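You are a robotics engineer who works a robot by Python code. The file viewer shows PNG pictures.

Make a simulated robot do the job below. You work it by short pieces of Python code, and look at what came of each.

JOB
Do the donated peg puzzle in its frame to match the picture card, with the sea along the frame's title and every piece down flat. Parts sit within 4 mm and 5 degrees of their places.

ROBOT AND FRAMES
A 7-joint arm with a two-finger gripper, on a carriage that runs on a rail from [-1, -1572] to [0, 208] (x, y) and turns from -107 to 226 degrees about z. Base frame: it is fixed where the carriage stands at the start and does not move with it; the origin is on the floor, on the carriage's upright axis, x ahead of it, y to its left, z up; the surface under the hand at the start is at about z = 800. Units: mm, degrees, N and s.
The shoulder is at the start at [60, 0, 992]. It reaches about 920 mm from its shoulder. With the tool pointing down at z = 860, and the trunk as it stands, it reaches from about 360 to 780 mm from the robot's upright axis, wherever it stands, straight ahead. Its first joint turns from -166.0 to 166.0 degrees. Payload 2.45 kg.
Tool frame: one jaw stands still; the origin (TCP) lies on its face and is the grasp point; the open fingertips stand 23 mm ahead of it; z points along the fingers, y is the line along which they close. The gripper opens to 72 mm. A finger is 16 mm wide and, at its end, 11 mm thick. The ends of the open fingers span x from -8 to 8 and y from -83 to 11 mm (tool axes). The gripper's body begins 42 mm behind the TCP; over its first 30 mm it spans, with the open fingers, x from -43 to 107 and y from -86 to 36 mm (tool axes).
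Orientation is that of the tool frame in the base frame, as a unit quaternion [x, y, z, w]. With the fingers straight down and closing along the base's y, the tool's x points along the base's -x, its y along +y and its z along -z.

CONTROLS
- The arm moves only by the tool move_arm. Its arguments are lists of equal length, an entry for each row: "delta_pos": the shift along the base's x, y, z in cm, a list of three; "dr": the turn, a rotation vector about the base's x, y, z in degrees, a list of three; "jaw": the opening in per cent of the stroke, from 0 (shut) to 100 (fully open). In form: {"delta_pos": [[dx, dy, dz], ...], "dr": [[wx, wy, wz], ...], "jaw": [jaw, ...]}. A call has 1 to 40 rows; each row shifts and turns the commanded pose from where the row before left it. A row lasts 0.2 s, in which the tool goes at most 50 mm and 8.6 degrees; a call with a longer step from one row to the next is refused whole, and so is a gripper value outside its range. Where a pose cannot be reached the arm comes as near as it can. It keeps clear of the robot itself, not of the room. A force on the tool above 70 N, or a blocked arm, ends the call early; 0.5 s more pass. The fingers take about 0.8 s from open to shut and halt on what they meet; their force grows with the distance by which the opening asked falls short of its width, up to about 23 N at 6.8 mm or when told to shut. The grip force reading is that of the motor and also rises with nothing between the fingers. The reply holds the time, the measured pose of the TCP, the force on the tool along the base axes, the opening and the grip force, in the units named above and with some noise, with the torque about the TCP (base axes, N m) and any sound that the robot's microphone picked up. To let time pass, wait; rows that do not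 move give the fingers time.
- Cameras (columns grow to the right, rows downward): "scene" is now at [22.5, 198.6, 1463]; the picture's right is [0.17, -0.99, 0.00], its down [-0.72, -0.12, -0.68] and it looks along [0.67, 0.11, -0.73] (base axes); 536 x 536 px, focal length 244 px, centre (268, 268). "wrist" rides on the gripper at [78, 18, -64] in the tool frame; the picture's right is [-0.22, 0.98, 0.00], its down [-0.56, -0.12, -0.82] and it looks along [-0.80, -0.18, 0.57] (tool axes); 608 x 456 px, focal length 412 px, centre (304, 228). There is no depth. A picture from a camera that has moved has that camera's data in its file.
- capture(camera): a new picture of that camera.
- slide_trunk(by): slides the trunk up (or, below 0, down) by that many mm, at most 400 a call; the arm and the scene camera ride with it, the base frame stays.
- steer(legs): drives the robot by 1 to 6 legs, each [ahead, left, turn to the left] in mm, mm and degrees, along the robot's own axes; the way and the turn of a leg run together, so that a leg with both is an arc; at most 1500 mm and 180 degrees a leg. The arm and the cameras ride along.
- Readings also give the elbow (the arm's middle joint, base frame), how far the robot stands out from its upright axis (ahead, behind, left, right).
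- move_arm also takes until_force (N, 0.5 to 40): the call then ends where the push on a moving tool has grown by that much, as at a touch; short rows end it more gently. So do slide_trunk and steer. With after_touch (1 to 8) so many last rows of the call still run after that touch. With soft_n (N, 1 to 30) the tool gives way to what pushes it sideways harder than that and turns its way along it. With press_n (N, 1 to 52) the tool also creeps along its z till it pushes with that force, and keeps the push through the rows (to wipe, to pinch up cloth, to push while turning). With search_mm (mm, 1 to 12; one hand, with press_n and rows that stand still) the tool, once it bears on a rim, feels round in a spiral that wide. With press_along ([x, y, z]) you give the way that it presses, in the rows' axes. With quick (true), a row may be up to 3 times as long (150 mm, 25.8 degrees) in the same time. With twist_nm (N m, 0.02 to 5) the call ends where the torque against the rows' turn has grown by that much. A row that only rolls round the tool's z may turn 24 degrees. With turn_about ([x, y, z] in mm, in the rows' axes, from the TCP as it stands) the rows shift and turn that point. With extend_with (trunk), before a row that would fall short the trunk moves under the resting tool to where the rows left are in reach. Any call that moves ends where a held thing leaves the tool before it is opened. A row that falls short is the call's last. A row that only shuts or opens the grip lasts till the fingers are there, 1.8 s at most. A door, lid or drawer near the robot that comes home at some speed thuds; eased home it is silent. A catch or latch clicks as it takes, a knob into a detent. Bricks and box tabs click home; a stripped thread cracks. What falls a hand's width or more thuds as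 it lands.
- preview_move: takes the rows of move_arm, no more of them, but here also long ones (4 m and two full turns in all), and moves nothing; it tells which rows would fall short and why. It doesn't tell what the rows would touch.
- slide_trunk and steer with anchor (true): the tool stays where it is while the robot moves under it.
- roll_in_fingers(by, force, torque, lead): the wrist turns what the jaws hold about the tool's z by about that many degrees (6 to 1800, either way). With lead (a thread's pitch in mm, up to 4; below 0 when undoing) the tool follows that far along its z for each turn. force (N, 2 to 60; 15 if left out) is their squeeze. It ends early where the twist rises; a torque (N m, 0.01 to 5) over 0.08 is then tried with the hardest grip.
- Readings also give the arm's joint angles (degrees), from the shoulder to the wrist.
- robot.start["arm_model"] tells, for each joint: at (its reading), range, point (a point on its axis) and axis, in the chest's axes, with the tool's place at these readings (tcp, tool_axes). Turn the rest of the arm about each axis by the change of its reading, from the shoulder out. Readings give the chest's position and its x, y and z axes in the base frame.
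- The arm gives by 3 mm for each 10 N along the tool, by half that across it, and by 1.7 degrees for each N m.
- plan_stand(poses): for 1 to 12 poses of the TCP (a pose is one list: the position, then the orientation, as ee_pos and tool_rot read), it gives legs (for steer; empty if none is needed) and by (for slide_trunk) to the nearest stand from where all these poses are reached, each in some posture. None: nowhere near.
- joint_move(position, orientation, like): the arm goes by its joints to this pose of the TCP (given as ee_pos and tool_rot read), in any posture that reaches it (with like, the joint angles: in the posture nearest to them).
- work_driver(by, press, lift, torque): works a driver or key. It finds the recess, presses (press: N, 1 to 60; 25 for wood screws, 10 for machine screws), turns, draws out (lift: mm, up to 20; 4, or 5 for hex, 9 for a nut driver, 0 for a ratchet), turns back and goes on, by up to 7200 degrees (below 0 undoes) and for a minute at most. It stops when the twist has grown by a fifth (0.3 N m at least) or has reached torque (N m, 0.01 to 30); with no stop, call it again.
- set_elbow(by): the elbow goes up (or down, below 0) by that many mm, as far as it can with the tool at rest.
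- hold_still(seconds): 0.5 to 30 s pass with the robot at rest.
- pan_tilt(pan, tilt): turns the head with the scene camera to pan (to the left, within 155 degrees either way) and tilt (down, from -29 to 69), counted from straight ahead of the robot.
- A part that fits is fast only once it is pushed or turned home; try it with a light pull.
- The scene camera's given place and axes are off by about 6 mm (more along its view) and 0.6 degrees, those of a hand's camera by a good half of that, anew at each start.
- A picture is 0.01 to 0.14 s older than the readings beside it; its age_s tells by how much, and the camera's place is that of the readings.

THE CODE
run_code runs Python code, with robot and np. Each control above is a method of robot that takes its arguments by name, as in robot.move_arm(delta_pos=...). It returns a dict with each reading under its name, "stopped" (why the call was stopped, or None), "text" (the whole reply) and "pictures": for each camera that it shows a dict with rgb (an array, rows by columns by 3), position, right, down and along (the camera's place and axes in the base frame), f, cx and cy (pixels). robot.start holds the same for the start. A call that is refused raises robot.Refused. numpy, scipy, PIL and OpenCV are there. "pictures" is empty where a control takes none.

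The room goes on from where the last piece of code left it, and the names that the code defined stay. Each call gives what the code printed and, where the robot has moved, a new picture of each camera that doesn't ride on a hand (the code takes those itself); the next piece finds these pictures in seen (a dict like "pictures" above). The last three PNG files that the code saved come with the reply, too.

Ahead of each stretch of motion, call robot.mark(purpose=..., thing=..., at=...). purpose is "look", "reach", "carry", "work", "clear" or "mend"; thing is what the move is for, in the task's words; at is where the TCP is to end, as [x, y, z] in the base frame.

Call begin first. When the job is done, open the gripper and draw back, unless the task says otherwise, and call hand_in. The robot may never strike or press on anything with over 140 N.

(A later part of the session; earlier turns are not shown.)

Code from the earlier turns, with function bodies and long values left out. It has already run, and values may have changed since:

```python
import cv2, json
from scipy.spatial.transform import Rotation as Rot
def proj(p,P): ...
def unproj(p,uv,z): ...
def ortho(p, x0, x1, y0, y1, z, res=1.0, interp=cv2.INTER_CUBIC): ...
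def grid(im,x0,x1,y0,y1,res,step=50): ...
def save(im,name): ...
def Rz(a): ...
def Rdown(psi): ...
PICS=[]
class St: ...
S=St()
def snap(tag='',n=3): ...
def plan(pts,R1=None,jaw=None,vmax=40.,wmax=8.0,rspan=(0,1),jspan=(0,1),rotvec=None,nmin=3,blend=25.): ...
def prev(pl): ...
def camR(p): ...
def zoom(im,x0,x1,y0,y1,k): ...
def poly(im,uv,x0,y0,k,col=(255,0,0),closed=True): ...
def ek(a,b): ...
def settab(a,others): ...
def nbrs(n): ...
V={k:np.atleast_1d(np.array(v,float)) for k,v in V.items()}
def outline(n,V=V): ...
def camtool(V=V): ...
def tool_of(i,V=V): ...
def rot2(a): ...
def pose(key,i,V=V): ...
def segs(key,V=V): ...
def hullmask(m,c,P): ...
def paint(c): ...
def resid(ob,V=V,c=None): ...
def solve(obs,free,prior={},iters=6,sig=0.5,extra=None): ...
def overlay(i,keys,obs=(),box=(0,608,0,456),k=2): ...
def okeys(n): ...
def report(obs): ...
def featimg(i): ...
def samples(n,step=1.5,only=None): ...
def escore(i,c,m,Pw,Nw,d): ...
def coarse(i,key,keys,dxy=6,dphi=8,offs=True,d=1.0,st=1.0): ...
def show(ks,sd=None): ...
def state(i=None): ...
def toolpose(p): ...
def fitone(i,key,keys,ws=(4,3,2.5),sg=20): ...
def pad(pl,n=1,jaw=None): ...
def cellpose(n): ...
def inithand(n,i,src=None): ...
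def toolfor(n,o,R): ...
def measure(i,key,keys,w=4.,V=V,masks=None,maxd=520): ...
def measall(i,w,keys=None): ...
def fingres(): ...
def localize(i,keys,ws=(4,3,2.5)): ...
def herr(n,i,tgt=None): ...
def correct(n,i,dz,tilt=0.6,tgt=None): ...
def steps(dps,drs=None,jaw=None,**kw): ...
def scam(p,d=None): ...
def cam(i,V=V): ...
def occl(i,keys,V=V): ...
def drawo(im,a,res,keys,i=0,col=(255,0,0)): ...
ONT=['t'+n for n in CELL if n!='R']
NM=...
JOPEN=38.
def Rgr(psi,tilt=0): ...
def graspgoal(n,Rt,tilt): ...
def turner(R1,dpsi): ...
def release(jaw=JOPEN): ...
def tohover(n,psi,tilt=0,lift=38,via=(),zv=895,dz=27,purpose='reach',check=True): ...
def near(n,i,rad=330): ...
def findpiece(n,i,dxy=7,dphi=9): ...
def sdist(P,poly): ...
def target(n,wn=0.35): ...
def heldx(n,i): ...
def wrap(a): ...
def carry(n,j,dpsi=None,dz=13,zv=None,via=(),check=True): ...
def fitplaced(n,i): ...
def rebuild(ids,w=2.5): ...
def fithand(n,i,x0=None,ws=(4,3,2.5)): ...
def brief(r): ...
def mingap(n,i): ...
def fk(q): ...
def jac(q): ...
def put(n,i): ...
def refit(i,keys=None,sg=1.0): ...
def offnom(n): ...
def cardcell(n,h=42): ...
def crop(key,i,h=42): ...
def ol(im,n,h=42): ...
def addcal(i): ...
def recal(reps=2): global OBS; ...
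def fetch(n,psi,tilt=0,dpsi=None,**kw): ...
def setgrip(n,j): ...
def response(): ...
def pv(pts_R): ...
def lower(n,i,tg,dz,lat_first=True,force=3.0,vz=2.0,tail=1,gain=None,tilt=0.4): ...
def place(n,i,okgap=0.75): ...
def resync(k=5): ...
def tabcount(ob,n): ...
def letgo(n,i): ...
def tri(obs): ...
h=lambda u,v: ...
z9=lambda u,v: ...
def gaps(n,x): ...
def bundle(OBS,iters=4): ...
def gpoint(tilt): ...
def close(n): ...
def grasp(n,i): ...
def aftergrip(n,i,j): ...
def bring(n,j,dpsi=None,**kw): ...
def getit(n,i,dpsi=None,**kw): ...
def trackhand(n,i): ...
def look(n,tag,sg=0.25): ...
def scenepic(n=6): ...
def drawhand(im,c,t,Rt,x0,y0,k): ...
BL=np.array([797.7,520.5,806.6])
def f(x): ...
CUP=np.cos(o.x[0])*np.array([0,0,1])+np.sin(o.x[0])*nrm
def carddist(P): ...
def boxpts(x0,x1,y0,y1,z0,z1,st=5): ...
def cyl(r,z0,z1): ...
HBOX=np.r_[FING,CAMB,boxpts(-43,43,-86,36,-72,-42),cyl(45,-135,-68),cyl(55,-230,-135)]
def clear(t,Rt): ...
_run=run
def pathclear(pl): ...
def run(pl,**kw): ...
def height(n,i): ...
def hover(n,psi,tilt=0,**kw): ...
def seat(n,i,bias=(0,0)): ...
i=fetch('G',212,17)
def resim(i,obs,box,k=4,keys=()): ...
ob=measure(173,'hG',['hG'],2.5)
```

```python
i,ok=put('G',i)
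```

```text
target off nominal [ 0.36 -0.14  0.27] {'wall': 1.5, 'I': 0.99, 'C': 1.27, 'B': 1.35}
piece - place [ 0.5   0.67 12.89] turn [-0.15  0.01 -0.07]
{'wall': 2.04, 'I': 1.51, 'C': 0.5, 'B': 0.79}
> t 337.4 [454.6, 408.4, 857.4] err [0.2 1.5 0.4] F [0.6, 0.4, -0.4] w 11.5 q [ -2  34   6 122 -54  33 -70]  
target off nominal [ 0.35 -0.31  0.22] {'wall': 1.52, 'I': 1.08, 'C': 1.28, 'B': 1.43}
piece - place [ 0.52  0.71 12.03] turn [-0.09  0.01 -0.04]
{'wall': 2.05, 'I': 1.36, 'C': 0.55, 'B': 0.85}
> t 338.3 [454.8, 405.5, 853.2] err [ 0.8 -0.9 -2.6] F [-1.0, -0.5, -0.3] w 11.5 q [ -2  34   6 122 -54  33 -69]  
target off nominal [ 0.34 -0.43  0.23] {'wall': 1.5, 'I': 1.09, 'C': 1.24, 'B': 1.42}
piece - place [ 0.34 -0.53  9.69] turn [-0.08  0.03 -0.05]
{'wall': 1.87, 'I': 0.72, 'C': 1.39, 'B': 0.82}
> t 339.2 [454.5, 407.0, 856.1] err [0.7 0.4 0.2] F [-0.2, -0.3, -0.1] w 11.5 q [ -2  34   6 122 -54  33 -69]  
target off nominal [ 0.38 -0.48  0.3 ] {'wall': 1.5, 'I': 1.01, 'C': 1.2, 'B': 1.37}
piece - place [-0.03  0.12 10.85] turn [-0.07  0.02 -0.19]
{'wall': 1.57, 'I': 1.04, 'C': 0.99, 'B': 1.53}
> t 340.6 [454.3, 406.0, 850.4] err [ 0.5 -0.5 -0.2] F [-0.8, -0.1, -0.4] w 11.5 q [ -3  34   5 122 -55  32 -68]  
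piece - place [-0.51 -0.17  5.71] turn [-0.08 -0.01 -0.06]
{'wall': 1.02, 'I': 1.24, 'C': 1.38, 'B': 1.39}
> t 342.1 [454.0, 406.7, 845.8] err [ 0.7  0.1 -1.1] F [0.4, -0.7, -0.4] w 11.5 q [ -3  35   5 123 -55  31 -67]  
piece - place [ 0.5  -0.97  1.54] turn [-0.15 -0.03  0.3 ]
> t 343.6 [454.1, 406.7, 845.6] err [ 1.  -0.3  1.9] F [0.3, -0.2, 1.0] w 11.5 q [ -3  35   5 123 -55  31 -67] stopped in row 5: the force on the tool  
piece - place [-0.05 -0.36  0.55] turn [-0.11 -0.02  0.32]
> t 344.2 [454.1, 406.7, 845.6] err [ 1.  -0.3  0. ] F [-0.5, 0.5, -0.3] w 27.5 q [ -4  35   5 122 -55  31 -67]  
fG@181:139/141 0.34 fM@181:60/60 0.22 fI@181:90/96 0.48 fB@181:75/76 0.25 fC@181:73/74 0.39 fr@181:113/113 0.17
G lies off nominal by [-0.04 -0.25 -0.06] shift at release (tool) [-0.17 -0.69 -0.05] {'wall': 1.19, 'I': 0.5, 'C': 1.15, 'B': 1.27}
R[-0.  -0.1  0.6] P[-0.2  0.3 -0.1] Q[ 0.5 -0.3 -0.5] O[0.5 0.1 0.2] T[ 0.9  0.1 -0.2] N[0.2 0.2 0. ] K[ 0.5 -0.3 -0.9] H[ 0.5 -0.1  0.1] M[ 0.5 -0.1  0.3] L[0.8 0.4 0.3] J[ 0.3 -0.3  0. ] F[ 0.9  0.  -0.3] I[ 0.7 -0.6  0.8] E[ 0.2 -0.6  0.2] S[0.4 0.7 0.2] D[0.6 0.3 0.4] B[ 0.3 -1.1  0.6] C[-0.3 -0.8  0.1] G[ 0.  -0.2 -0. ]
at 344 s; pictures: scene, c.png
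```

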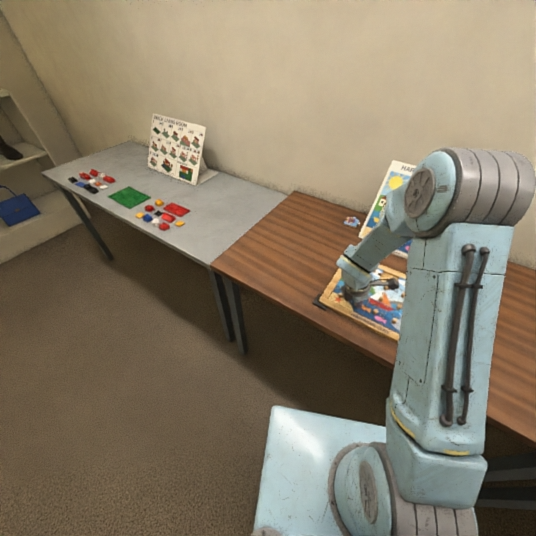

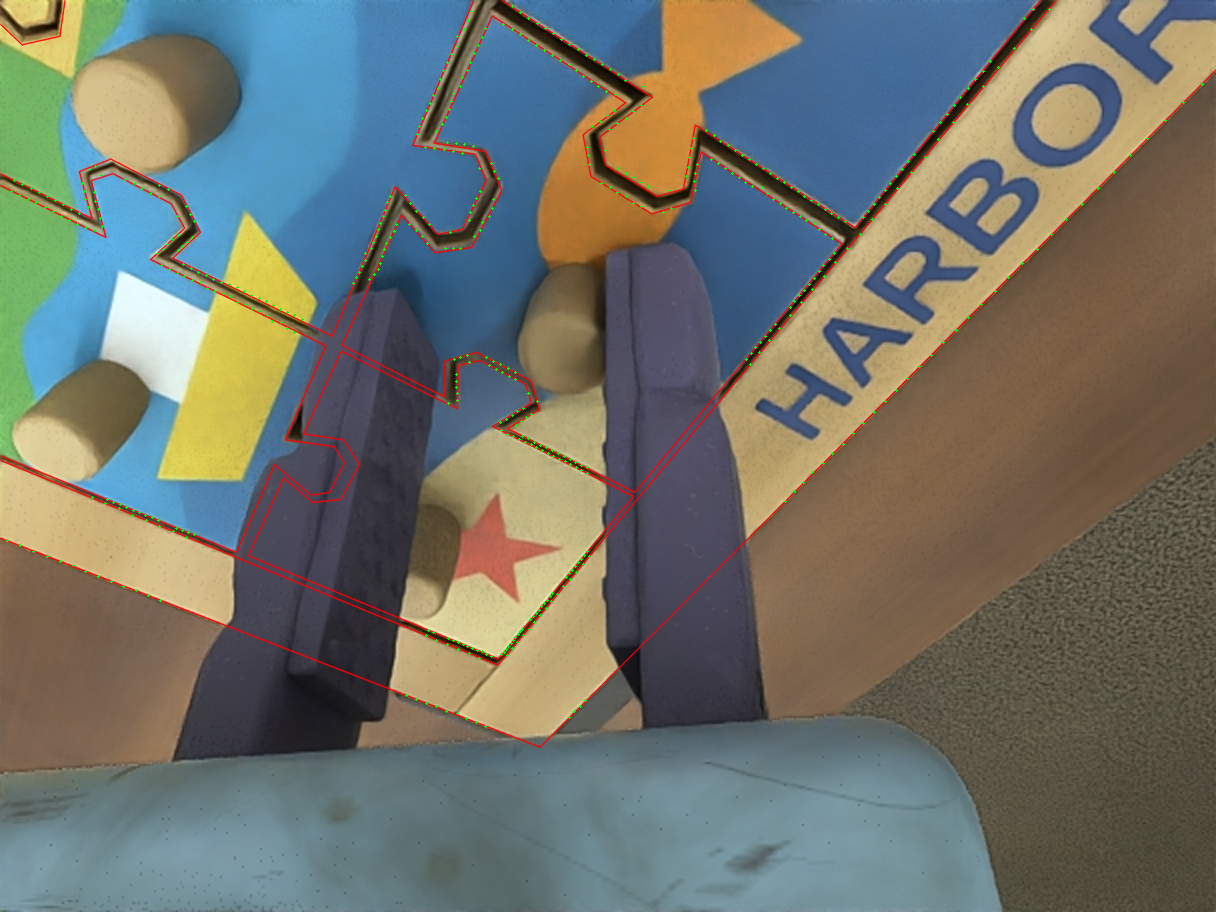

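```python
import inspect
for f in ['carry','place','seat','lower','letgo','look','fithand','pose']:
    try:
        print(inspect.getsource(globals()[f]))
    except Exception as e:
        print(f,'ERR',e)
p=scenepic(); save(cv2.resize(p['rgb'],None,fx=2,fy=2,interpolation=cv2.INTER_CUBIC),'a.png')
print({k:v for k,v in S.last.items() if k not in('pictures','text')})
```

```text
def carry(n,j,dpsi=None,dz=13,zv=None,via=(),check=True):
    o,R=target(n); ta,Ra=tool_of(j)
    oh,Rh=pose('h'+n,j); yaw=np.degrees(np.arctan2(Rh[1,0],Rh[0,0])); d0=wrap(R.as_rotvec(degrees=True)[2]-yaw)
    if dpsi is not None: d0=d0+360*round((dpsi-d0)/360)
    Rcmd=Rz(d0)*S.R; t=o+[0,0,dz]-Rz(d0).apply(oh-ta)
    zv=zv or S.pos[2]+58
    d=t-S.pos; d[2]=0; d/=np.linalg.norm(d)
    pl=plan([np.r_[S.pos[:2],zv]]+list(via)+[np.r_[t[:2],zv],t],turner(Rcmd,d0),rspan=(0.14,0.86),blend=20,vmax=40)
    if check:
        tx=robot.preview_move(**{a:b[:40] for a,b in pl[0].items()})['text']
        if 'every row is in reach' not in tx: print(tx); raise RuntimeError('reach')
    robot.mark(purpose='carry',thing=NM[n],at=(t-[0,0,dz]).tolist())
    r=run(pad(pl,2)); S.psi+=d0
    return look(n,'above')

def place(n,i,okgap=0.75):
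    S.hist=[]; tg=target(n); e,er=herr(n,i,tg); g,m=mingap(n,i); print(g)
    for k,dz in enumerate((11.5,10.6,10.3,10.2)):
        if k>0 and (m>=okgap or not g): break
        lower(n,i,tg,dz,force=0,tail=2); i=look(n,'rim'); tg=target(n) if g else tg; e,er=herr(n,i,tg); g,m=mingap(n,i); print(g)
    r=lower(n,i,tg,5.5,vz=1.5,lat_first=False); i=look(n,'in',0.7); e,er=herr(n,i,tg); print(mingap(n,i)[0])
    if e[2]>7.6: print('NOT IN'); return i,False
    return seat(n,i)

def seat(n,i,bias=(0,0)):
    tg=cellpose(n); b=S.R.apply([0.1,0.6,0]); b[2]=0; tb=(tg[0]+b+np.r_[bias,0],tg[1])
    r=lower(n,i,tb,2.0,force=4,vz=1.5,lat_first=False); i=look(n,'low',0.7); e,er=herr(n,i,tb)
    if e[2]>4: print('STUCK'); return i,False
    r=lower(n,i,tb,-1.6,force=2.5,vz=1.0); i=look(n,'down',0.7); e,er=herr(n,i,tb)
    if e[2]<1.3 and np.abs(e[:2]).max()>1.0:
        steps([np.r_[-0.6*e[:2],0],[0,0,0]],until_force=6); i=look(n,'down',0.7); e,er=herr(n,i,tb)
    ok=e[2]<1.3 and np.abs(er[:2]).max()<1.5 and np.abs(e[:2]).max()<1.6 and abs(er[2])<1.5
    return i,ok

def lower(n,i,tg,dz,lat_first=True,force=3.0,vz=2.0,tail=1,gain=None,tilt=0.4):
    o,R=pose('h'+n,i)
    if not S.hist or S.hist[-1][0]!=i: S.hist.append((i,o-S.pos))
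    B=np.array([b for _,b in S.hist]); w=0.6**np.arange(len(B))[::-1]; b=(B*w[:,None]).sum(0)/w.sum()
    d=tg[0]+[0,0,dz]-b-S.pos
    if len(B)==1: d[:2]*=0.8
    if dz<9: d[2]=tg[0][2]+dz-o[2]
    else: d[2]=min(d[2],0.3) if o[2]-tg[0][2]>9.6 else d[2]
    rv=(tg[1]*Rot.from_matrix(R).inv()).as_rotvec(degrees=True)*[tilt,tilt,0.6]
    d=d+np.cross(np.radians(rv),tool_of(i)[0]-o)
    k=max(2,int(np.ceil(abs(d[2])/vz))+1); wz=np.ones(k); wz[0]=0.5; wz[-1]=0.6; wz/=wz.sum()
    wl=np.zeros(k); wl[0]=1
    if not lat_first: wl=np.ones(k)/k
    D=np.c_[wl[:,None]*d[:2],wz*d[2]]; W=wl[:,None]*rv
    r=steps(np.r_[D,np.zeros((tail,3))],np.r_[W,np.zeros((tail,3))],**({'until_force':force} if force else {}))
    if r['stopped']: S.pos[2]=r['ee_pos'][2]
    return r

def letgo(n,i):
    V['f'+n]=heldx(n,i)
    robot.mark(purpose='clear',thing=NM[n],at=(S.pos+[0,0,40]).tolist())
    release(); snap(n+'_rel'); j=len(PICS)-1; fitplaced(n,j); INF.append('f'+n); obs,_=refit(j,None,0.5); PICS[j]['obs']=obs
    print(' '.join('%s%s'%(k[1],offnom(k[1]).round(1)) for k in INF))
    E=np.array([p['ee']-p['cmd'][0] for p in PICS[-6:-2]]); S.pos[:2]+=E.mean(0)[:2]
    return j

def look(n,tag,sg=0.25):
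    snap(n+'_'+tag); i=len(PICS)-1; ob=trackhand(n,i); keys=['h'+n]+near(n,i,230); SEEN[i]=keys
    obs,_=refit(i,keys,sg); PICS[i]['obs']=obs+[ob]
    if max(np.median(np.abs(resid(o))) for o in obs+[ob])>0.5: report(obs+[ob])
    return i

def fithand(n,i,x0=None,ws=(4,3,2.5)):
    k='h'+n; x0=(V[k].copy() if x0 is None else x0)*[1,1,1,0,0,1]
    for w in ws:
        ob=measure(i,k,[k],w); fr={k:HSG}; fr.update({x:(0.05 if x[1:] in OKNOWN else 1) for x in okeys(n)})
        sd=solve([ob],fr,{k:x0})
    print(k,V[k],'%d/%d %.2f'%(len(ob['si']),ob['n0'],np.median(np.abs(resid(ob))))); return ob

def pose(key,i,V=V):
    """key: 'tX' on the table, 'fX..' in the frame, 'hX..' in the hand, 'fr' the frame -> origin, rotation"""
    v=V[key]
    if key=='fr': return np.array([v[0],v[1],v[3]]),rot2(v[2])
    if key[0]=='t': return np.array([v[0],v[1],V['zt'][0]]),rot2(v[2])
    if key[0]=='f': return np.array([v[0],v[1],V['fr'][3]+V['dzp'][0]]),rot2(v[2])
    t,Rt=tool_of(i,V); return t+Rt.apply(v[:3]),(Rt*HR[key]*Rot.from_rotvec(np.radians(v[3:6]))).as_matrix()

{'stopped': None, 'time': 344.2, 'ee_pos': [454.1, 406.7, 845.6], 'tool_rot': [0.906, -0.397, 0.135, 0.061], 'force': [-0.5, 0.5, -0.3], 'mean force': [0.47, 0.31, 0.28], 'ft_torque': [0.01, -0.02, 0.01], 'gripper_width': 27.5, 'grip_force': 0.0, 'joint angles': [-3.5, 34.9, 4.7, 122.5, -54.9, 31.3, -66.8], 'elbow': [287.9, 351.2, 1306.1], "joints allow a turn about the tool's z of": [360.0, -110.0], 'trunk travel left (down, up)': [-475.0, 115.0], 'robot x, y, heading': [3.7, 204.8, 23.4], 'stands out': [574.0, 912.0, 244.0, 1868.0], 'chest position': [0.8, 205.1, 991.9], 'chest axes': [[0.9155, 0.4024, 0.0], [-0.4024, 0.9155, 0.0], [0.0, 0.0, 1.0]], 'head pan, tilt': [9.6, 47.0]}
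at 344 s; pictures: a.png
```

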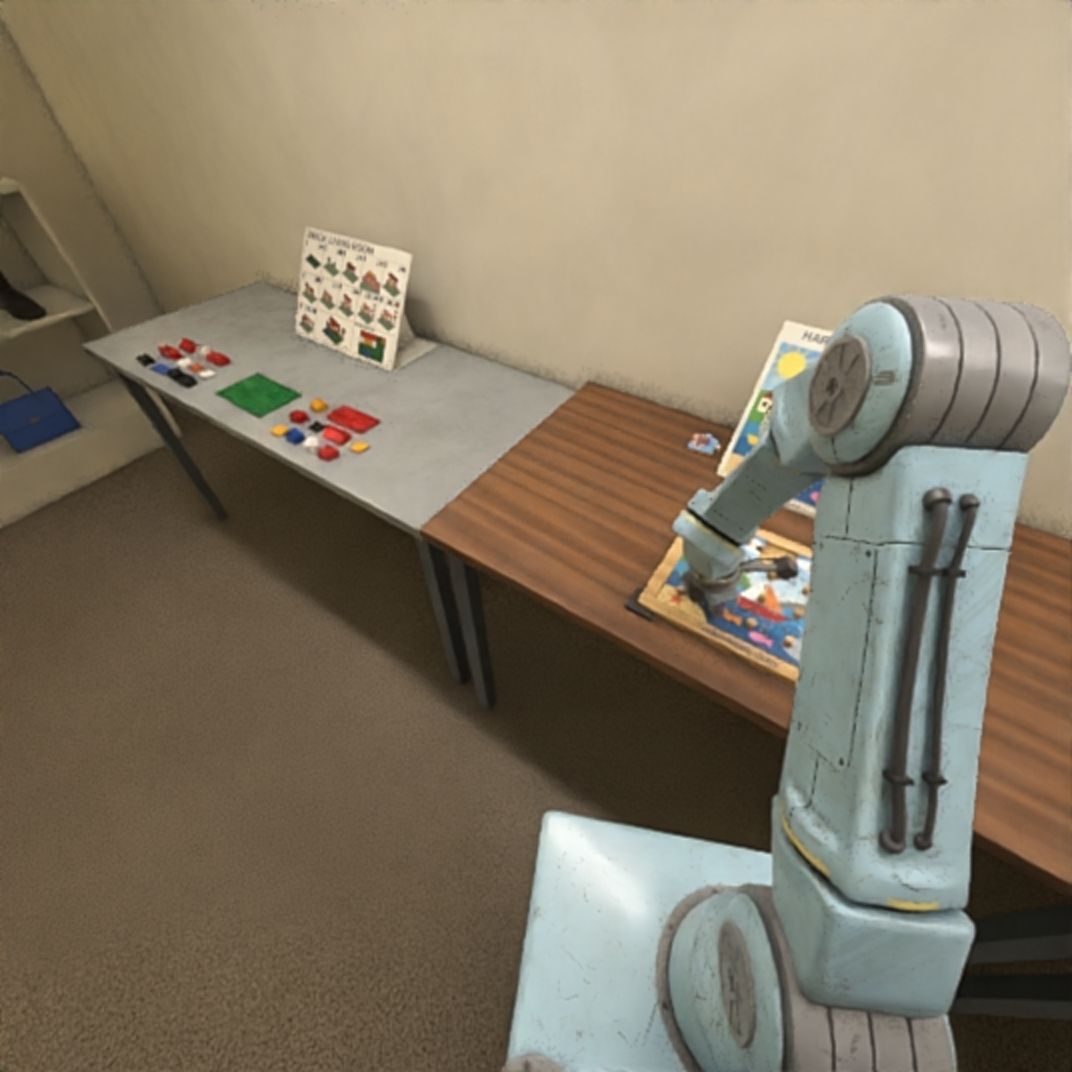

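```python
SH=np.array([55.7,229.2,991.9])
for psi in (180,183,185,188):
    for tilt in (55,58,60,62,64,66):
        Rt=Rgr(psi,tilt); g=graspgoal('A',Rt,tilt); W=g-181.6*Rt.apply([0,0,1])
        az=Rt.apply([0,0,1]); az[2]=0; az/=np.linalg.norm(az)
        h=g-14*az+[0,0,22]
        t=pv([(S.pos+[0,0,60],S.R),(np.array([680,580,900.]),Rgr(psi-10,tilt-15)),(h,Rt),(g,Rt)])
        print(psi,tilt,g.round(1),'wd %.0f'%np.linalg.norm(W-SH),clear(g,Rt),t[:160])
```

```text
180 55 [863.1 571.8 832.5] wd 744 card 16 / 16, lowest body z 834 / 821 would fall short: row 4 (row 4: the arm is stretched; short by 20.0 mm and 0.0 degrees; no clear posture reaches the last pose from here; with extend_with the r
180 58 [862.5 571.8 831.7] wd 740 card 16 / 16, lowest body z 830 / 818 would fall short: row 4 (row 4: the arm is stretched; short by 12.0 mm and 0.0 degrees; no clear posture reaches the last pose from here; with extend_with the r
180 60 [862.2 571.8 831.2] wd 737 card 16 / 16, lowest body z 828 / 815 would fall short: row 4 (row 4: the arm is stretched; short by 7.0 mm and 0.0 degrees; no clear posture reaches the last pose from here; with extend_with the ro
180 62 [861.9 571.8 830.6] wd 735 card 16 / 16, lowest body z 825 / 812 every row is in reach
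180 64 [861.7 571.8 830. ] wd 733 card 16 / 15, lowest body z 822 / 810 every row is in reach
180 66 [861.6 571.8 829.3] wd 731 card 16 / 15, lowest body z 819 / 807 every row is in reach
183 55 [863.5 571.  832.5] wd 741 card 13 / 12, lowest body z 834 / 821 would fall short: row 4 (row 4: the arm is stretched; short by 14.0 mm and 0.0 degrees; no clear posture reaches the last pose from here; with extend_with the r
183 58 [863.  571.  831.7] wd 737 card 12 / 12, lowest body z 830 / 818 would fall short: row 4 (row 4: the arm is stretched; short by 6.0 mm and 0.0 degrees; the last pose is in reach with the trunk moved by -50.0 mm; with extend_w
183 60 [862.6 571.  831.2] wd 734 card 12 / 12, lowest body z 828 / 815 every row is in reach
183 62 [862.4 570.9 830.6] wd 731 card 12 / 11, lowest body z 825 / 812 every row is in reach
183 64 [862.1 570.9 830. ] wd 729 card 12 / 12, lowest body z 822 / 810 every row is in reach
183 66 [862.  570.9 829.3] wd 727 card 12 / 11, lowest body z 819 / 807 every row is in reach
185 55 [863.8 570.5 832.5] wd 739 card 10 / 9, lowest body z 834 / 821 would fall short: row 4 (row 4: the arm is stretched; short by 9.0 mm and 0.0 degrees; no clear posture reaches the last pose from here; with extend_with the ro
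185 58 [863.3 570.4 831.7] wd 734 card 10 / 9, lowest body z 830 / 818 every row is in reach
185 60 [863.  570.4 831.2] wd 732 card 10 / 9, lowest body z 828 / 815 every row is in reach
185 62 [862.7 570.4 830.6] wd 729 card 10 / 9, lowest body z 825 / 812 every row is in reach
185 64 [862.5 570.4 830. ] wd 727 card 10 / 9, lowest body z 822 / 810 every row is in reach
185 66 [862.3 570.4 829.3] wd 725 card 9 / 8, lowest body z 819 / 807 every row is in reach
188 55 [864.3 569.7 832.5] wd 737 card 7 / 5, lowest body z 834 / 821 would fall short: row 4 (row 4: the arm is stretched; short by 5.0 mm and 0.0 degrees; no clear posture reaches the last pose from here; with extend_with the ro
188 58 [863.8 569.7 831.7] wd 732 card 7 / 5, lowest body z 830 / 818 every row is in reach
188 60 [863.5 569.6 831.2] wd 729 card 6 / 5, lowest body z 828 / 815 every row is in reach
188 62 [863.2 569.6 830.6] wd 726 card 6 / 5, lowest body z 825 / 812 every row is in reach
188 64 [863.  569.5 830. ] wd 724 card 6 / 5, lowest body z 822 / 810 every row is in reach
188 66 [862.8 569.5 829.3] wd 722 card 6 / 4, lowest body z 819 / 807 every row is in reach
at 344 s; pictures: scene
```

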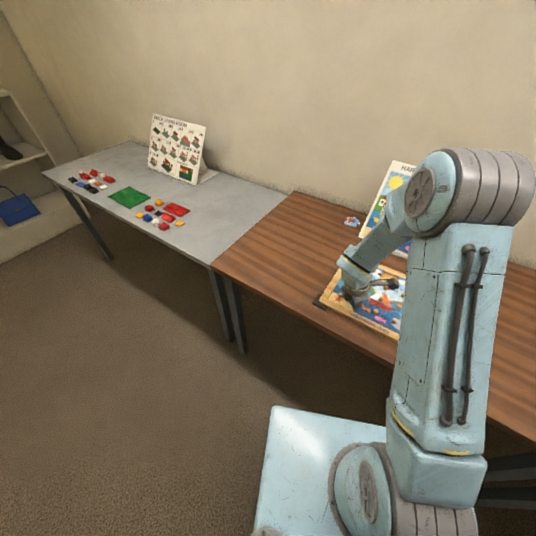

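```python
psiA,tiltA=182.5,64
Rt=Rgr(psiA,tiltA); gA=graspgoal('A',Rt,tiltA); print(gA)
off=S.R.apply([0,1.2,0]); off[2]=0
stage=gA+[-48,1,45]
pl=plan([np.r_[(S.pos+2*off)[:2],905],np.array([690,578,905.]),stage],turner(Rt,psiA-S.psi),jaw=JOPEN,rspan=(0.16,0.8),blend=30,vmax=40)
print(pathclear(pl), clear(stage,Rt)); r=prev(pl)
if 'every row is in reach' in r['text'] and (pathclear(pl)>[12,835,843]).all():
    robot.mark(purpose='reach',thing=NM['A'],at=gA.tolist())
    _run(pad(pl,1)); S.psi=psiA; S.tilt=tiltA
    snap('A_stage'); i=len(PICS)-1
    save(overlay(i,['tA']),'a.png'); print(i,{k:v for k,v in S.last.items() if k not in('pictures','text')})
```

```text
[862.07 571.08 829.96]
[ 35.21 854.73 878.21] card 35 / 35, lowest body z 867 / 855
16 rows: every row is in reach
> t 347.7 [814.3, 571.4, 874.7] err [ 0.2 -0.7 -0.3] F [-0.2, 0.4, 0.6] w 27.5 q [-10  69 -11  54 -98  23 -72]  
182 {'stopped': None, 'time': 347.7, 'ee_pos': [814.3, 571.4, 874.7], 'tool_rot': [0.849, 0.016, 0.529, -0.009], 'force': [-0.2, 0.4, 0.6], 'ft_torque': [0.01, 0.0, 0.0], 'gripper_width': 27.5, 'grip_force': 0.0, 'joint angles': [-10.1, 69.4, -10.8, 54.3, -97.5, 22.9, -71.5], 'elbow': [385.1, 442.7, 1099.7], "joints allow a turn about the tool's z of": [280.0, -100.0], 'trunk travel left (down, up)': [-475.0, 115.0], 'robot x, y, heading': [3.7, 204.7, 23.4], 'stands out': [929.0, 912.0, 244.0, 1868.0], 'chest position': [0.8, 205.1, 991.3], 'chest axes': [[0.9155, 0.4024, 0.0], [-0.4024, 0.9155, 0.0], [0.0, 0.0, 1.0]], 'head pan, tilt': [9.6, 47.0]}
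at 348 s; pictures: scene, a.png
```

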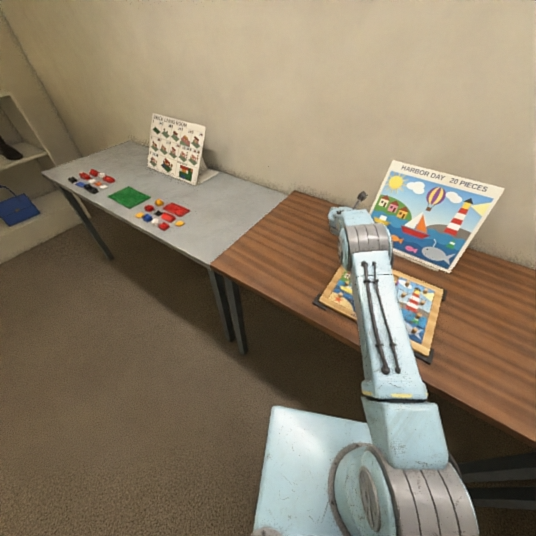

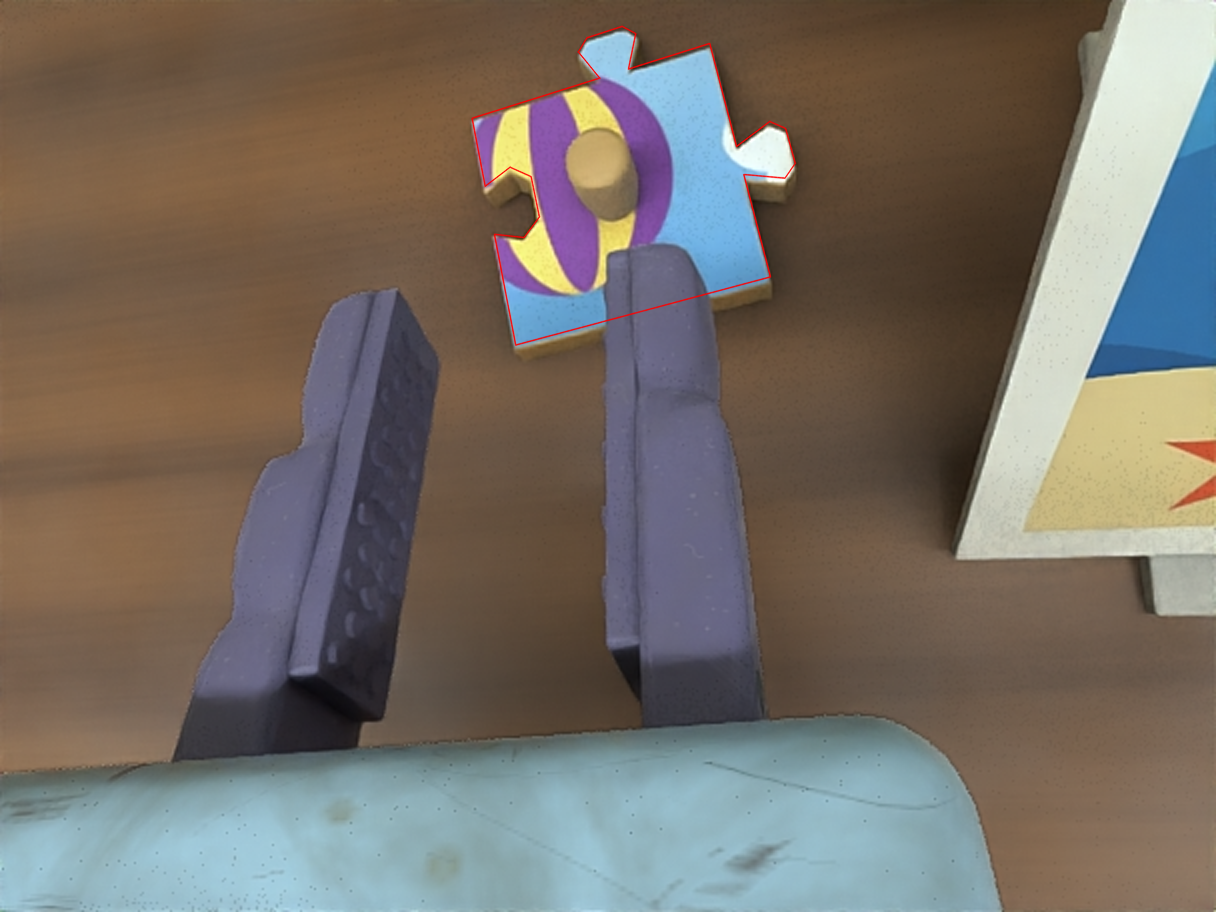

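```python
i=182
ob,ok=findpiece('A',i,dxy=3,dphi=3); print(ok)
im=overlay(i,['tA'],[ob]); c=cam(i)
poly(im,proj(c,np.array([BL+CUP*s for s in np.linspace(0,110,12)])),0,0,2,(0,255,255),False)
poly(im,proj(c,np.array([BL-e*s for s in np.linspace(0,60,12)])),0,0,2,(0,255,255),False)
save(im,'a.png')
t,Rr=tool_of(i); print(t,S.pos,(Rr*S.R.inv()).as_rotvec(degrees=True))
g=graspgoal('A',Rr,S.tilt); tgt=S.pos+(g-t); az=S.R.apply([0,0,1]); az[2]=0; az/=np.linalg.norm(az)
print(g,tgt,clear(tgt,S.R), np.linalg.norm(tgt-181.6*S.R.apply([0,0,1])-SH))
for ex in (0,1.5,3,5): print(ex,pv([(tgt+az*ex,S.R)])[:150])
# the part of the hand nearest the card
P=tgt+S.R.apply(HBOX); k=carddist(P).argmin(); print(HBOX[k],P[k])
```

```text
tA@182:184/186 0.16
tA [877.4  579.72 188.03] moved [-1.04  0.12 -0.22] {'oAH': np.float64(0.9), 'oAQ': np.float64(5.9), 'oAS': np.float64(-4.4)}
True
[814.3  571.4  874.47] [814.07 572.08 874.96] [-0.09  0.17 -0.46]
[860.99 571.34 830.02] [860.77 572.02 830.52] card 14 / 13, lowest body z 823 / 810 729.0732249832009
0 every row is in reach
1.5 every row is in reach
3 every row is in reach
5 every row is in reach
[-43.  36. -47.] [801.3  533.39 812.47]
at 348 s; pictures: scene, a.png
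```

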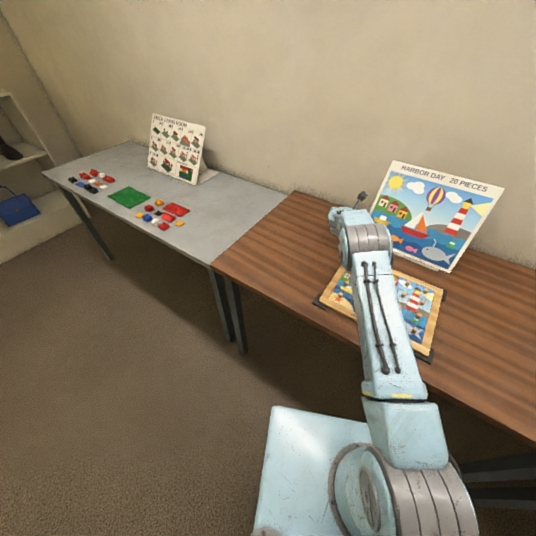

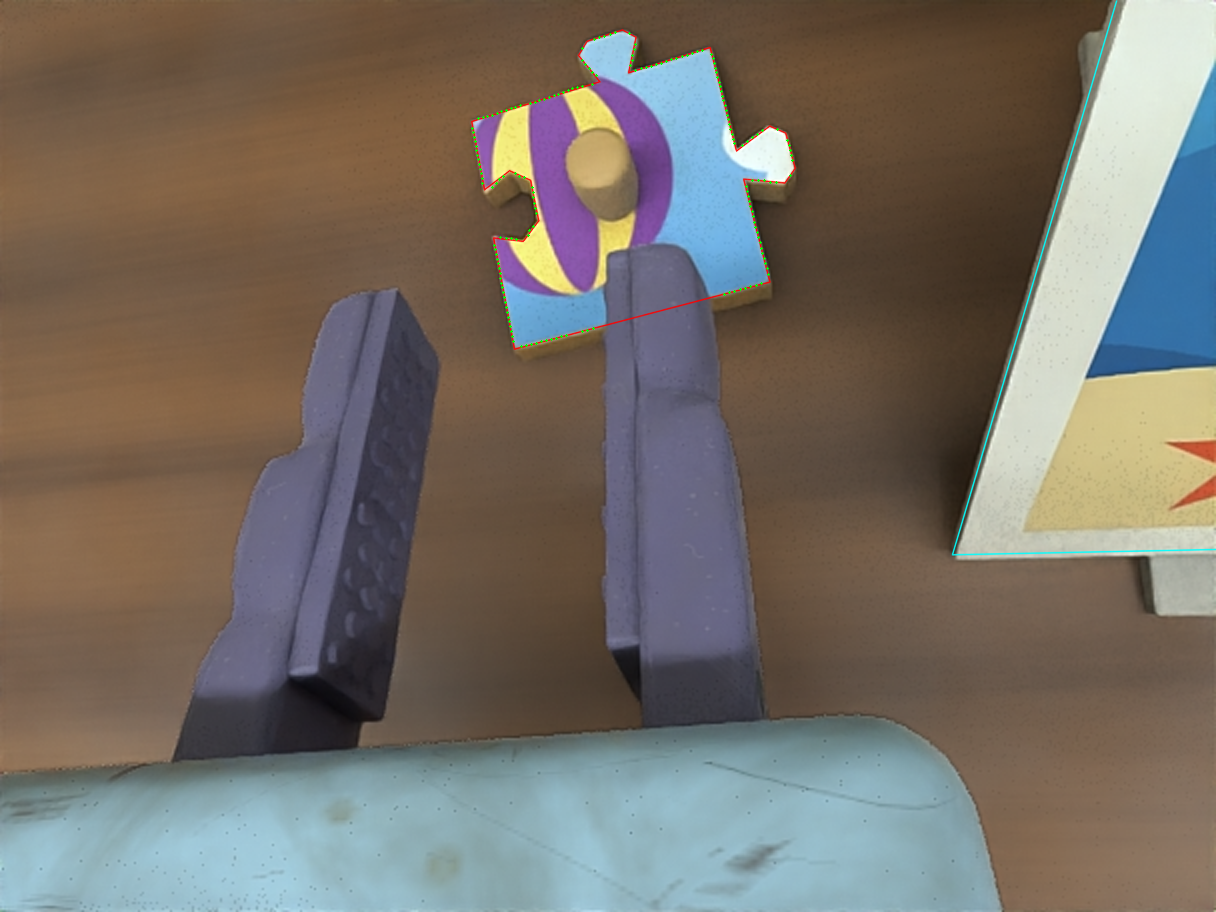

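```python
tg2=tgt+az*2+S.R.apply([0,0.5,0])
pl=pad(plan([tg2-az*16+[0,0,9],tg2],vmax=12,blend=10),1); print(pathclear(pl))
r=_run(pl,until_force=5)
if not r['stopped']:
    j=close('A'); aftergrip('A',182,j)
    save(overlay(j,['hA']),'a.png'); print(j,heldx('A',j),pose('hA',j)[0])
```

```text
[ 12.57 810.28 999.  ]
> t 351.2 [863.0, 570.4, 830.7] err [ 0.2 -1.2  0.2] F [0.3, -0.2, 0.3] w 27.5 q [  -3   87    4   22  -80   30 -110]  
grip error (tool) [-1.61 -0.9  -1.4 ]
tA@183:144/150 0.22
> t 352.0 [863.0, 570.4, 830.7] err [ 0.2 -1.2  0.2] F [-0.8, 0.1, -0.2] w 11.8 q [  -3   87    4   22  -80   30 -110]  
hA [-12.14  -5.74  22.19  -0.21  -0.14   0.06] 128/130 0.18
{'AH': (0.9, 12, 12, True), 'AQ': (6.0, 12, 12, True), 'AS': (-4.4, 14, 0, True)}
184 [ 877.33  576.65 -171.96] [877.33 576.65 810.17]
at 352 s; pictures: scene, a.png
```

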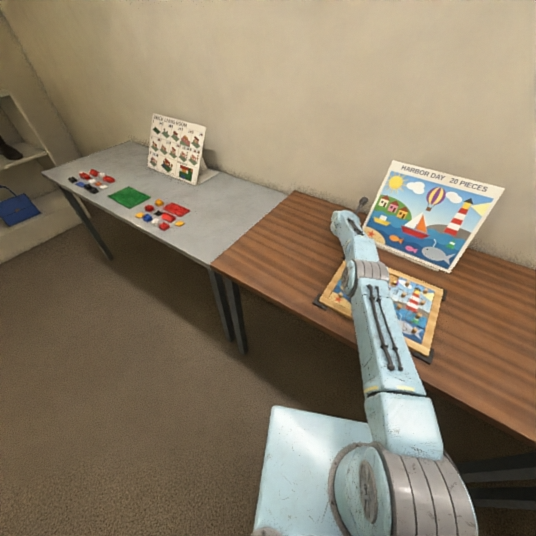

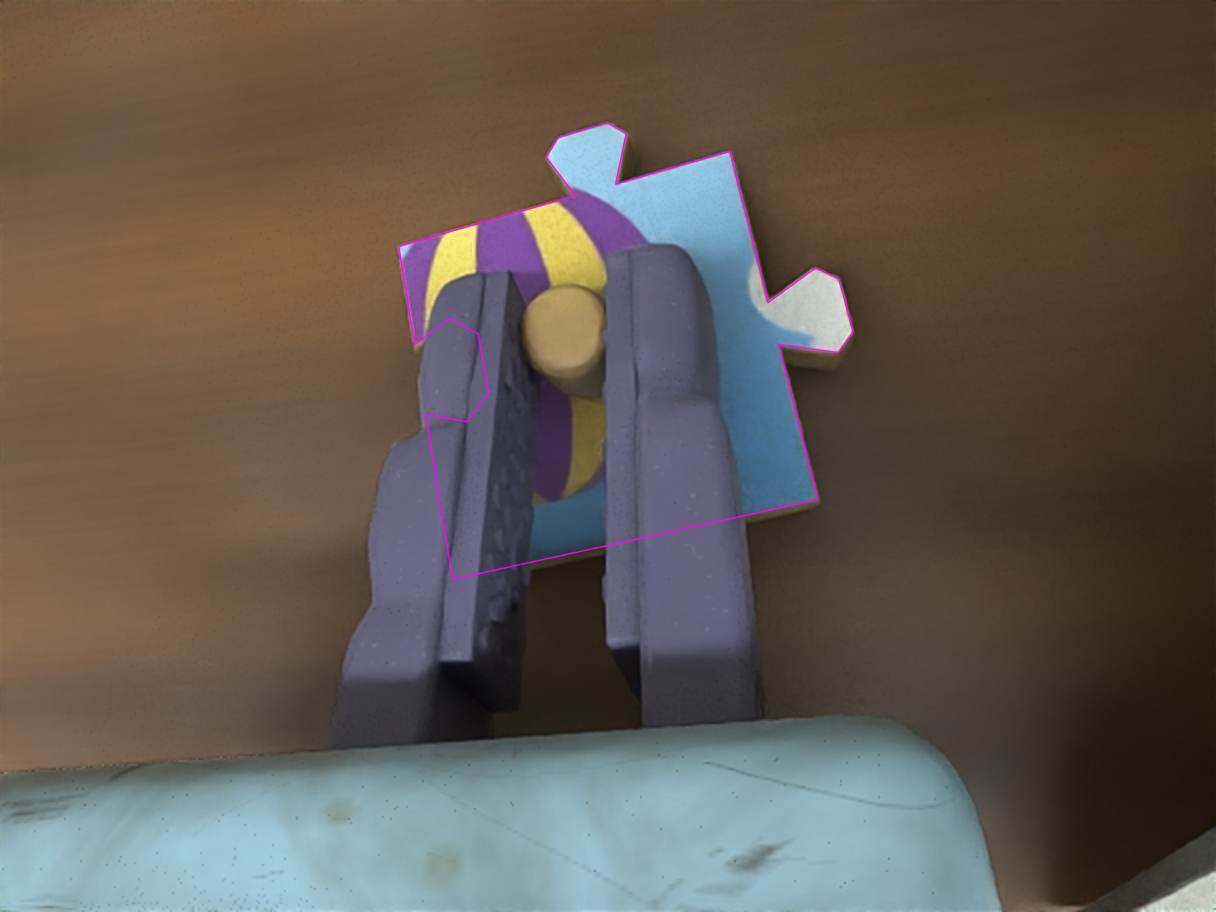

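```python
j=184; o,R=pose('hA',j); t,Rr=tool_of(j)
dst=np.array([650,582,V['zt'][0]]); d=dst-o
end=S.pos+d
pl=plan([S.pos+[-8,3,24],end+[20,0,26],end+[0,0,4]],vmax=36,blend=14)
R_up=Rgr(S.psi,0); gup=np.r_[dst[:2],V['zt'][0]+gpoint(0)[0]]-R_up.apply(gpoint(0)[1])
print(pathclear(pl),clear(gup,R_up)); r=prev(pl)
o2,R2=cellpose('A'); Rf=Rgr(S.psi-188,0)
tx=pv([(end,S.R),(gup,R_up),(gup+[0,0,60],R_up),(np.array([640,470,900.]),Rgr(S.psi-94,0)),(o2+[0,8,85],Rf),(o2+[0,8,27],Rf)]); print(tx)
if 'every row is in reach' in r['text'] and 'every row' in tx:
    robot.mark(purpose='carry',thing=NM['A'],at=end.tolist())
    _run(pad(pl,1)); snap('A_back'); i=len(PICS)-1; trackhand('A',i); o,R=pose('hA',i); print(i,o,Rot.from_matrix(R).as_euler('xyz',degrees=True))
    save(overlay(i,['hA','fr']),'a.png')
```

```text
[ 13.78 813.98 999.  ] card 69 / 69, lowest body z 879 / 879
10 rows: every row is in reach
every row is in reach
> t 354.4 [635.4, 576.0, 833.2] err [-0.1 -1.  -1. ] F [0.0, 0.7, -0.2] w 11.8 q [ -23   57  -11   97 -141   45  -27]  
185 [649.83 582.26 812.59] [  -0.12    0.12 -171.9 ]
at 354 s; pictures: scene, a.png
```

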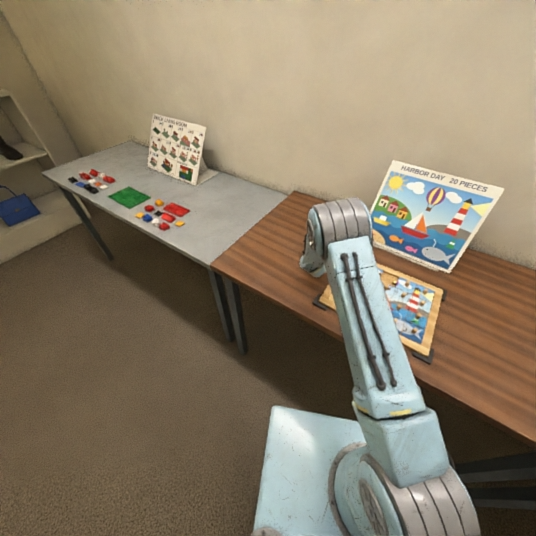

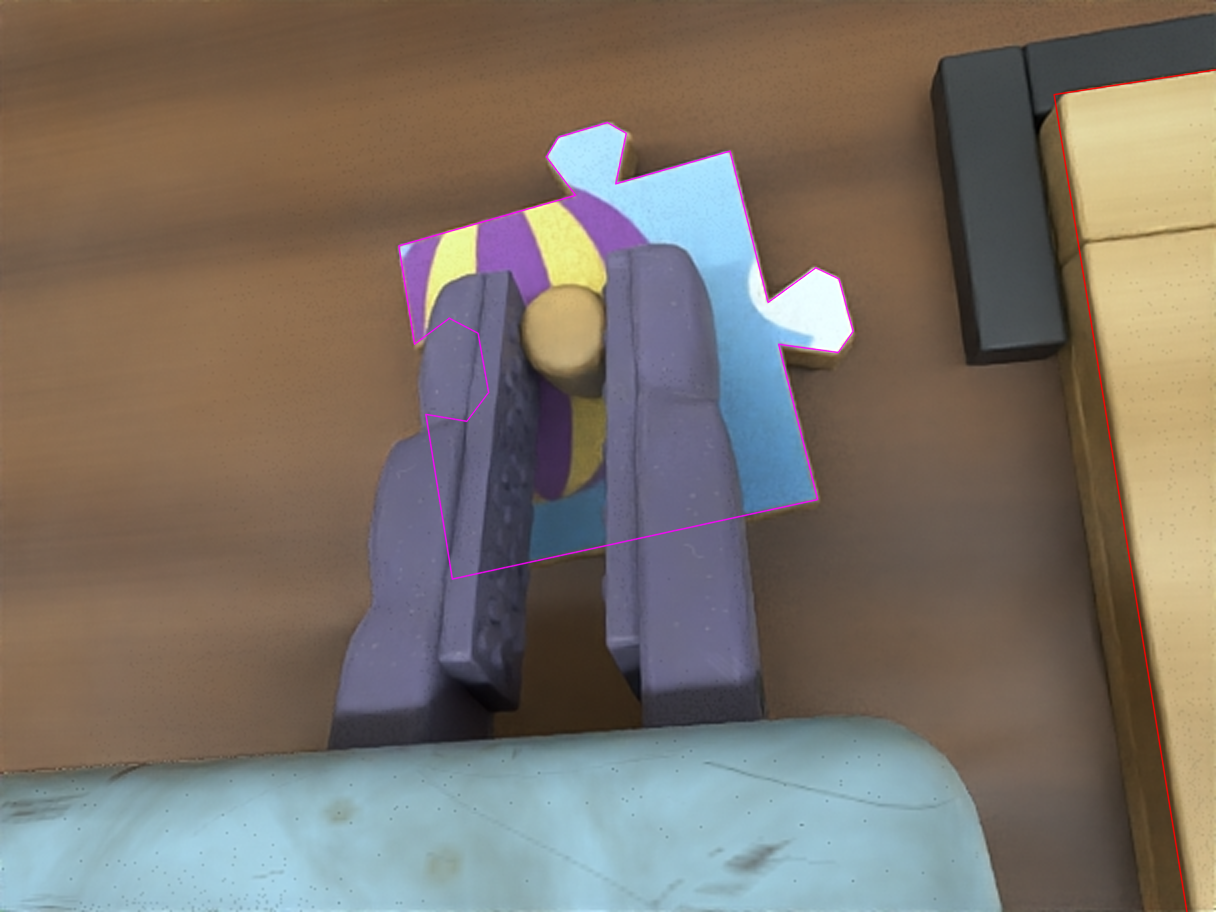

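```python
r=steps([[0,0,-1.5],[0,0,-1.2],[0,0,-1.0],[0,0,0]],until_force=2.5)
if r['stopped']: S.pos[2]=r['ee_pos'][2]
snap('A_set',2); i=len(PICS)-1; trackhand('A',i); o,R=pose('hA',i); print(o)
assert o[2]<V['zt'][0]+1.2
V['tA']=heldx('A',i); ONT.append('tA')
robot.mark(purpose='reach',thing=NM['A'],at=graspgoal('A',Rgr(S.psi,0),0).tolist())
release()
snap('A_free',2); i=len(PICS)-1; ob,ok=findpiece('A',i,dxy=2,dphi=2); print(ok)
t,Rr=tool_of(i); bias=S.pos-t; print('bias',bias)
def swing(n=11):
    X=[S.pos.copy()];RR=[S.R]; g0=graspgoal('A',S.R,S.tilt); e0=S.pos-g0
    for k in range(1,n+1):
        s=k/n; u=np.clip((s-0.06)/0.86,0,1); v=1/(1-0.15); u=0.5*v*u*u/0.15 if u<0.15 else (1-0.5*v*(1-u)**2/0.15 if u>0.85 else v*(u-0.075))
        tl=S.tilt*(1-u); Rk=Rgr(S.psi,tl); b=min(1,np.sin(np.pi*s)*1.6)
        X.append(graspgoal('A',Rk,tl)+e0*(1-s)**3+bias*0.6*s+Rk.apply([0,3.5*b+0.3*s,0])+[0,0,5*b]); RR.append(Rk)
    dp=np.diff(X,axis=0); dr=[(RR[k+1]*RR[k].inv()).as_rotvec(degrees=True).tolist() for k in range(n)]
    return dict(delta_pos=(dp/10).tolist(),dr=dr,jaw=[JOPEN]*n),X[-1],RR[-1],JOPEN
pl=swing(12); print(np.round(np.array(pl[0]['delta_pos'])*10,1),np.linalg.norm(pl[0]['dr'],axis=1).round(1),pathclear(pl)); r=prev(pl)
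if ok and 'every row is in reach' in r['text']:
    _run(pad(pl,1)); S.tilt=0
    snap('A_up',2); i=len(PICS)-1; ob,ok=findpiece('A',i,dxy=3,dphi=2); t,Rr=tool_of(i); print(i,ok,Rr.inv().apply(graspgoal('A',Rr,0)-t))
    save(overlay(i,['tA','fr'],[ob]),'a.png')
```

```text
> t 355.9 [634.3, 577.3, 830.5] err [-1.2  0.3 -0. ] F [1.3, -0.9, 0.4] w 11.8 q [ -23   57  -11   97 -141   45  -27] stopped in row 4: the force on the tool  
[648.71 583.56 809.86]
> t 356.7 [634.2, 577.3, 830.5] err [-1.3  0.3  0. ] F [0.0, -0.4, 0.7] w 27.5 q [ -23   57  -11   97 -141   45  -27]  
tA@187:158/161 0.12
tA [ 648.65  584.28 -172.02] moved [-0.05  0.72 -0.07] {'oAH': np.float64(0.8), 'oAQ': np.float64(6.0), 'oAS': np.float64(-4.4)}
True
bias [ 1.26 -0.34  0.09]
[[-0.6 -1.8  2. ]
 [-0.  -1.6  2.9]
 [ 0.9 -0.9  2.8]
 [ 1.3 -0.1  1.6]
 [ 1.7 -0.1  1.3]
 [ 1.9 -0.   0.9]
 [ 2.1 -0.   0.6]
 [ 2.2  0.   0.2]
 [ 2.2  0.  -0.2]
 [ 1.9  0.7 -1.5]
 [ 0.7  1.3 -2.2]
 [-0.   1.4 -2.1]] [0.2 3.7 7.1 7.3 7.3 7.3 7.3 7.3 7.3 6.7 2.5 0. ] [ 69.9  812.45 999.  ]
12 rows: every row is in reach
> t 359.6 [649.6, 575.7, 838.0] err [-0.2 -0.3  1.2] F [-0.1, 0.5, 0.1] w 27.5 q [   4   67   28   53  -51   78 -161]  
tA@188:137/160 0.11
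tA [ 649.01  583.96 -171.89] moved [ 0.36 -0.32  0.13] {'oAH': np.float64(0.8), 'oAQ': np.float64(6.0), 'oAS': np.float64(-4.4)}
188 True [-0.24 -0.55  0.68]
at 360 s; pictures: scene, a.png
```

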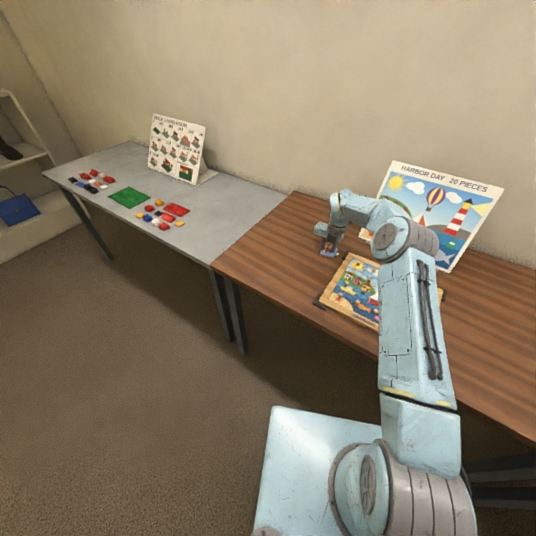

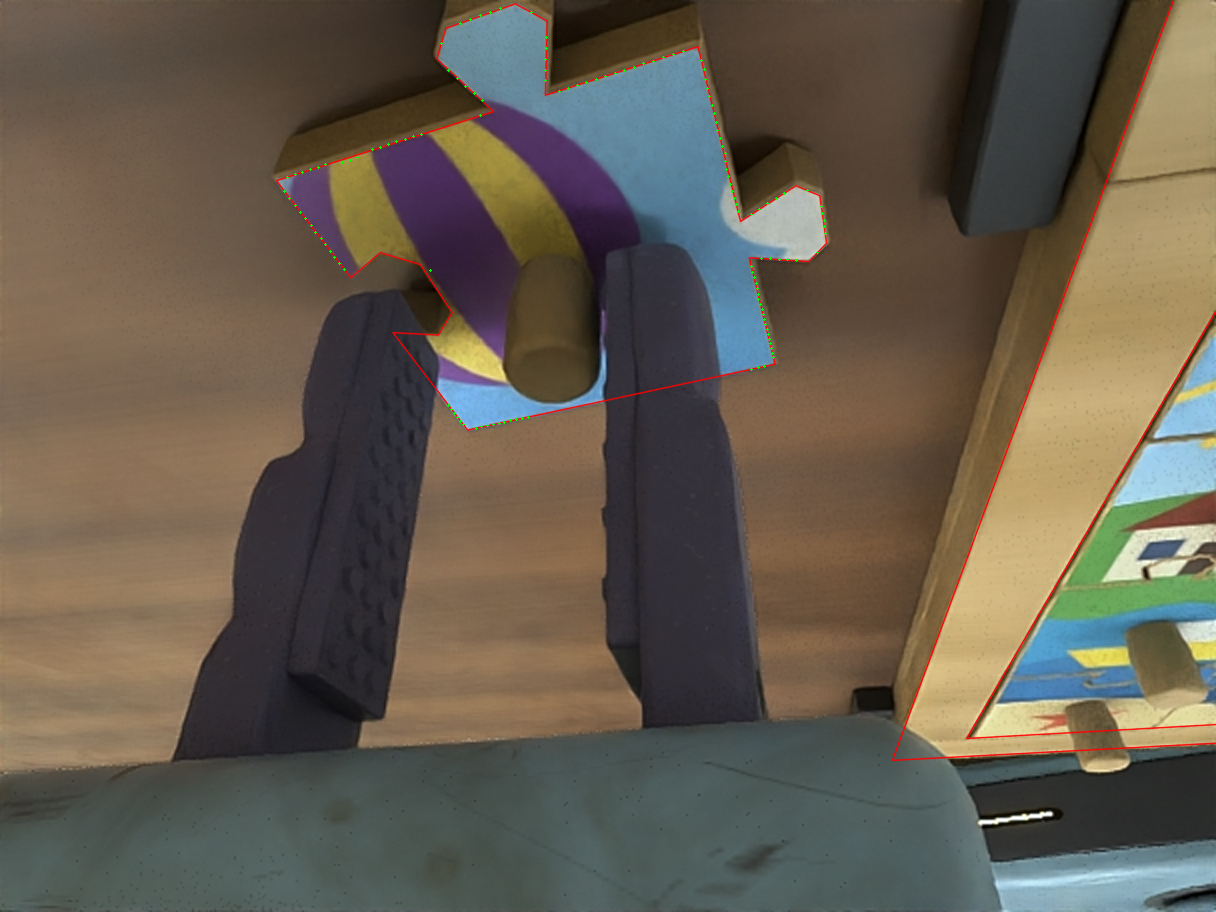

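```python
j=close('A'); aftergrip('A',187,j); i=bring('A',j,-188); print(i,mingap('A',i))
```

```text
grip error (tool) [-0.23 -0.54  0.66]
tA@189:141/160 0.14
> t 360.4 [649.6, 575.7, 838.2] err [-0.2 -0.3  1.4] F [0.6, 0.1, 0.7] w 11.8 q [   4   67   28   53  -51   78 -161]  
hA [-0.36 -5.87 27.48  0.01  0.04 -0.17] 123/137 0.12
{'AH': (0.8, 12, 12, True), 'AQ': (6.0, 12, 12, True), 'AS': (-4.4, 6, 4, True)}
target off nominal [0.15 0.21 0.06] {'wall': 1.09, 'H': 0.98, 'Q': 0.74, 'S': 0.98}
clearance: card 70, body lowest 879, over frame 899
> t 368.8 [628.9, 357.1, 857.5] err [-0.8 -0.9  0.2] F [-0.3, -0.2, -0.1] w 11.8 q [ 7 48 -7 86 -7 54 -2]  
piece - place [ 0.01  0.27 14.45] turn [-0.07 -0.15  0.38]
191 ({'wall': 1.08, 'H': 0.73, 'Q': 0.63, 'S': 0.95}, 0.63)
at 369 s; pictures: scene, b.png
```

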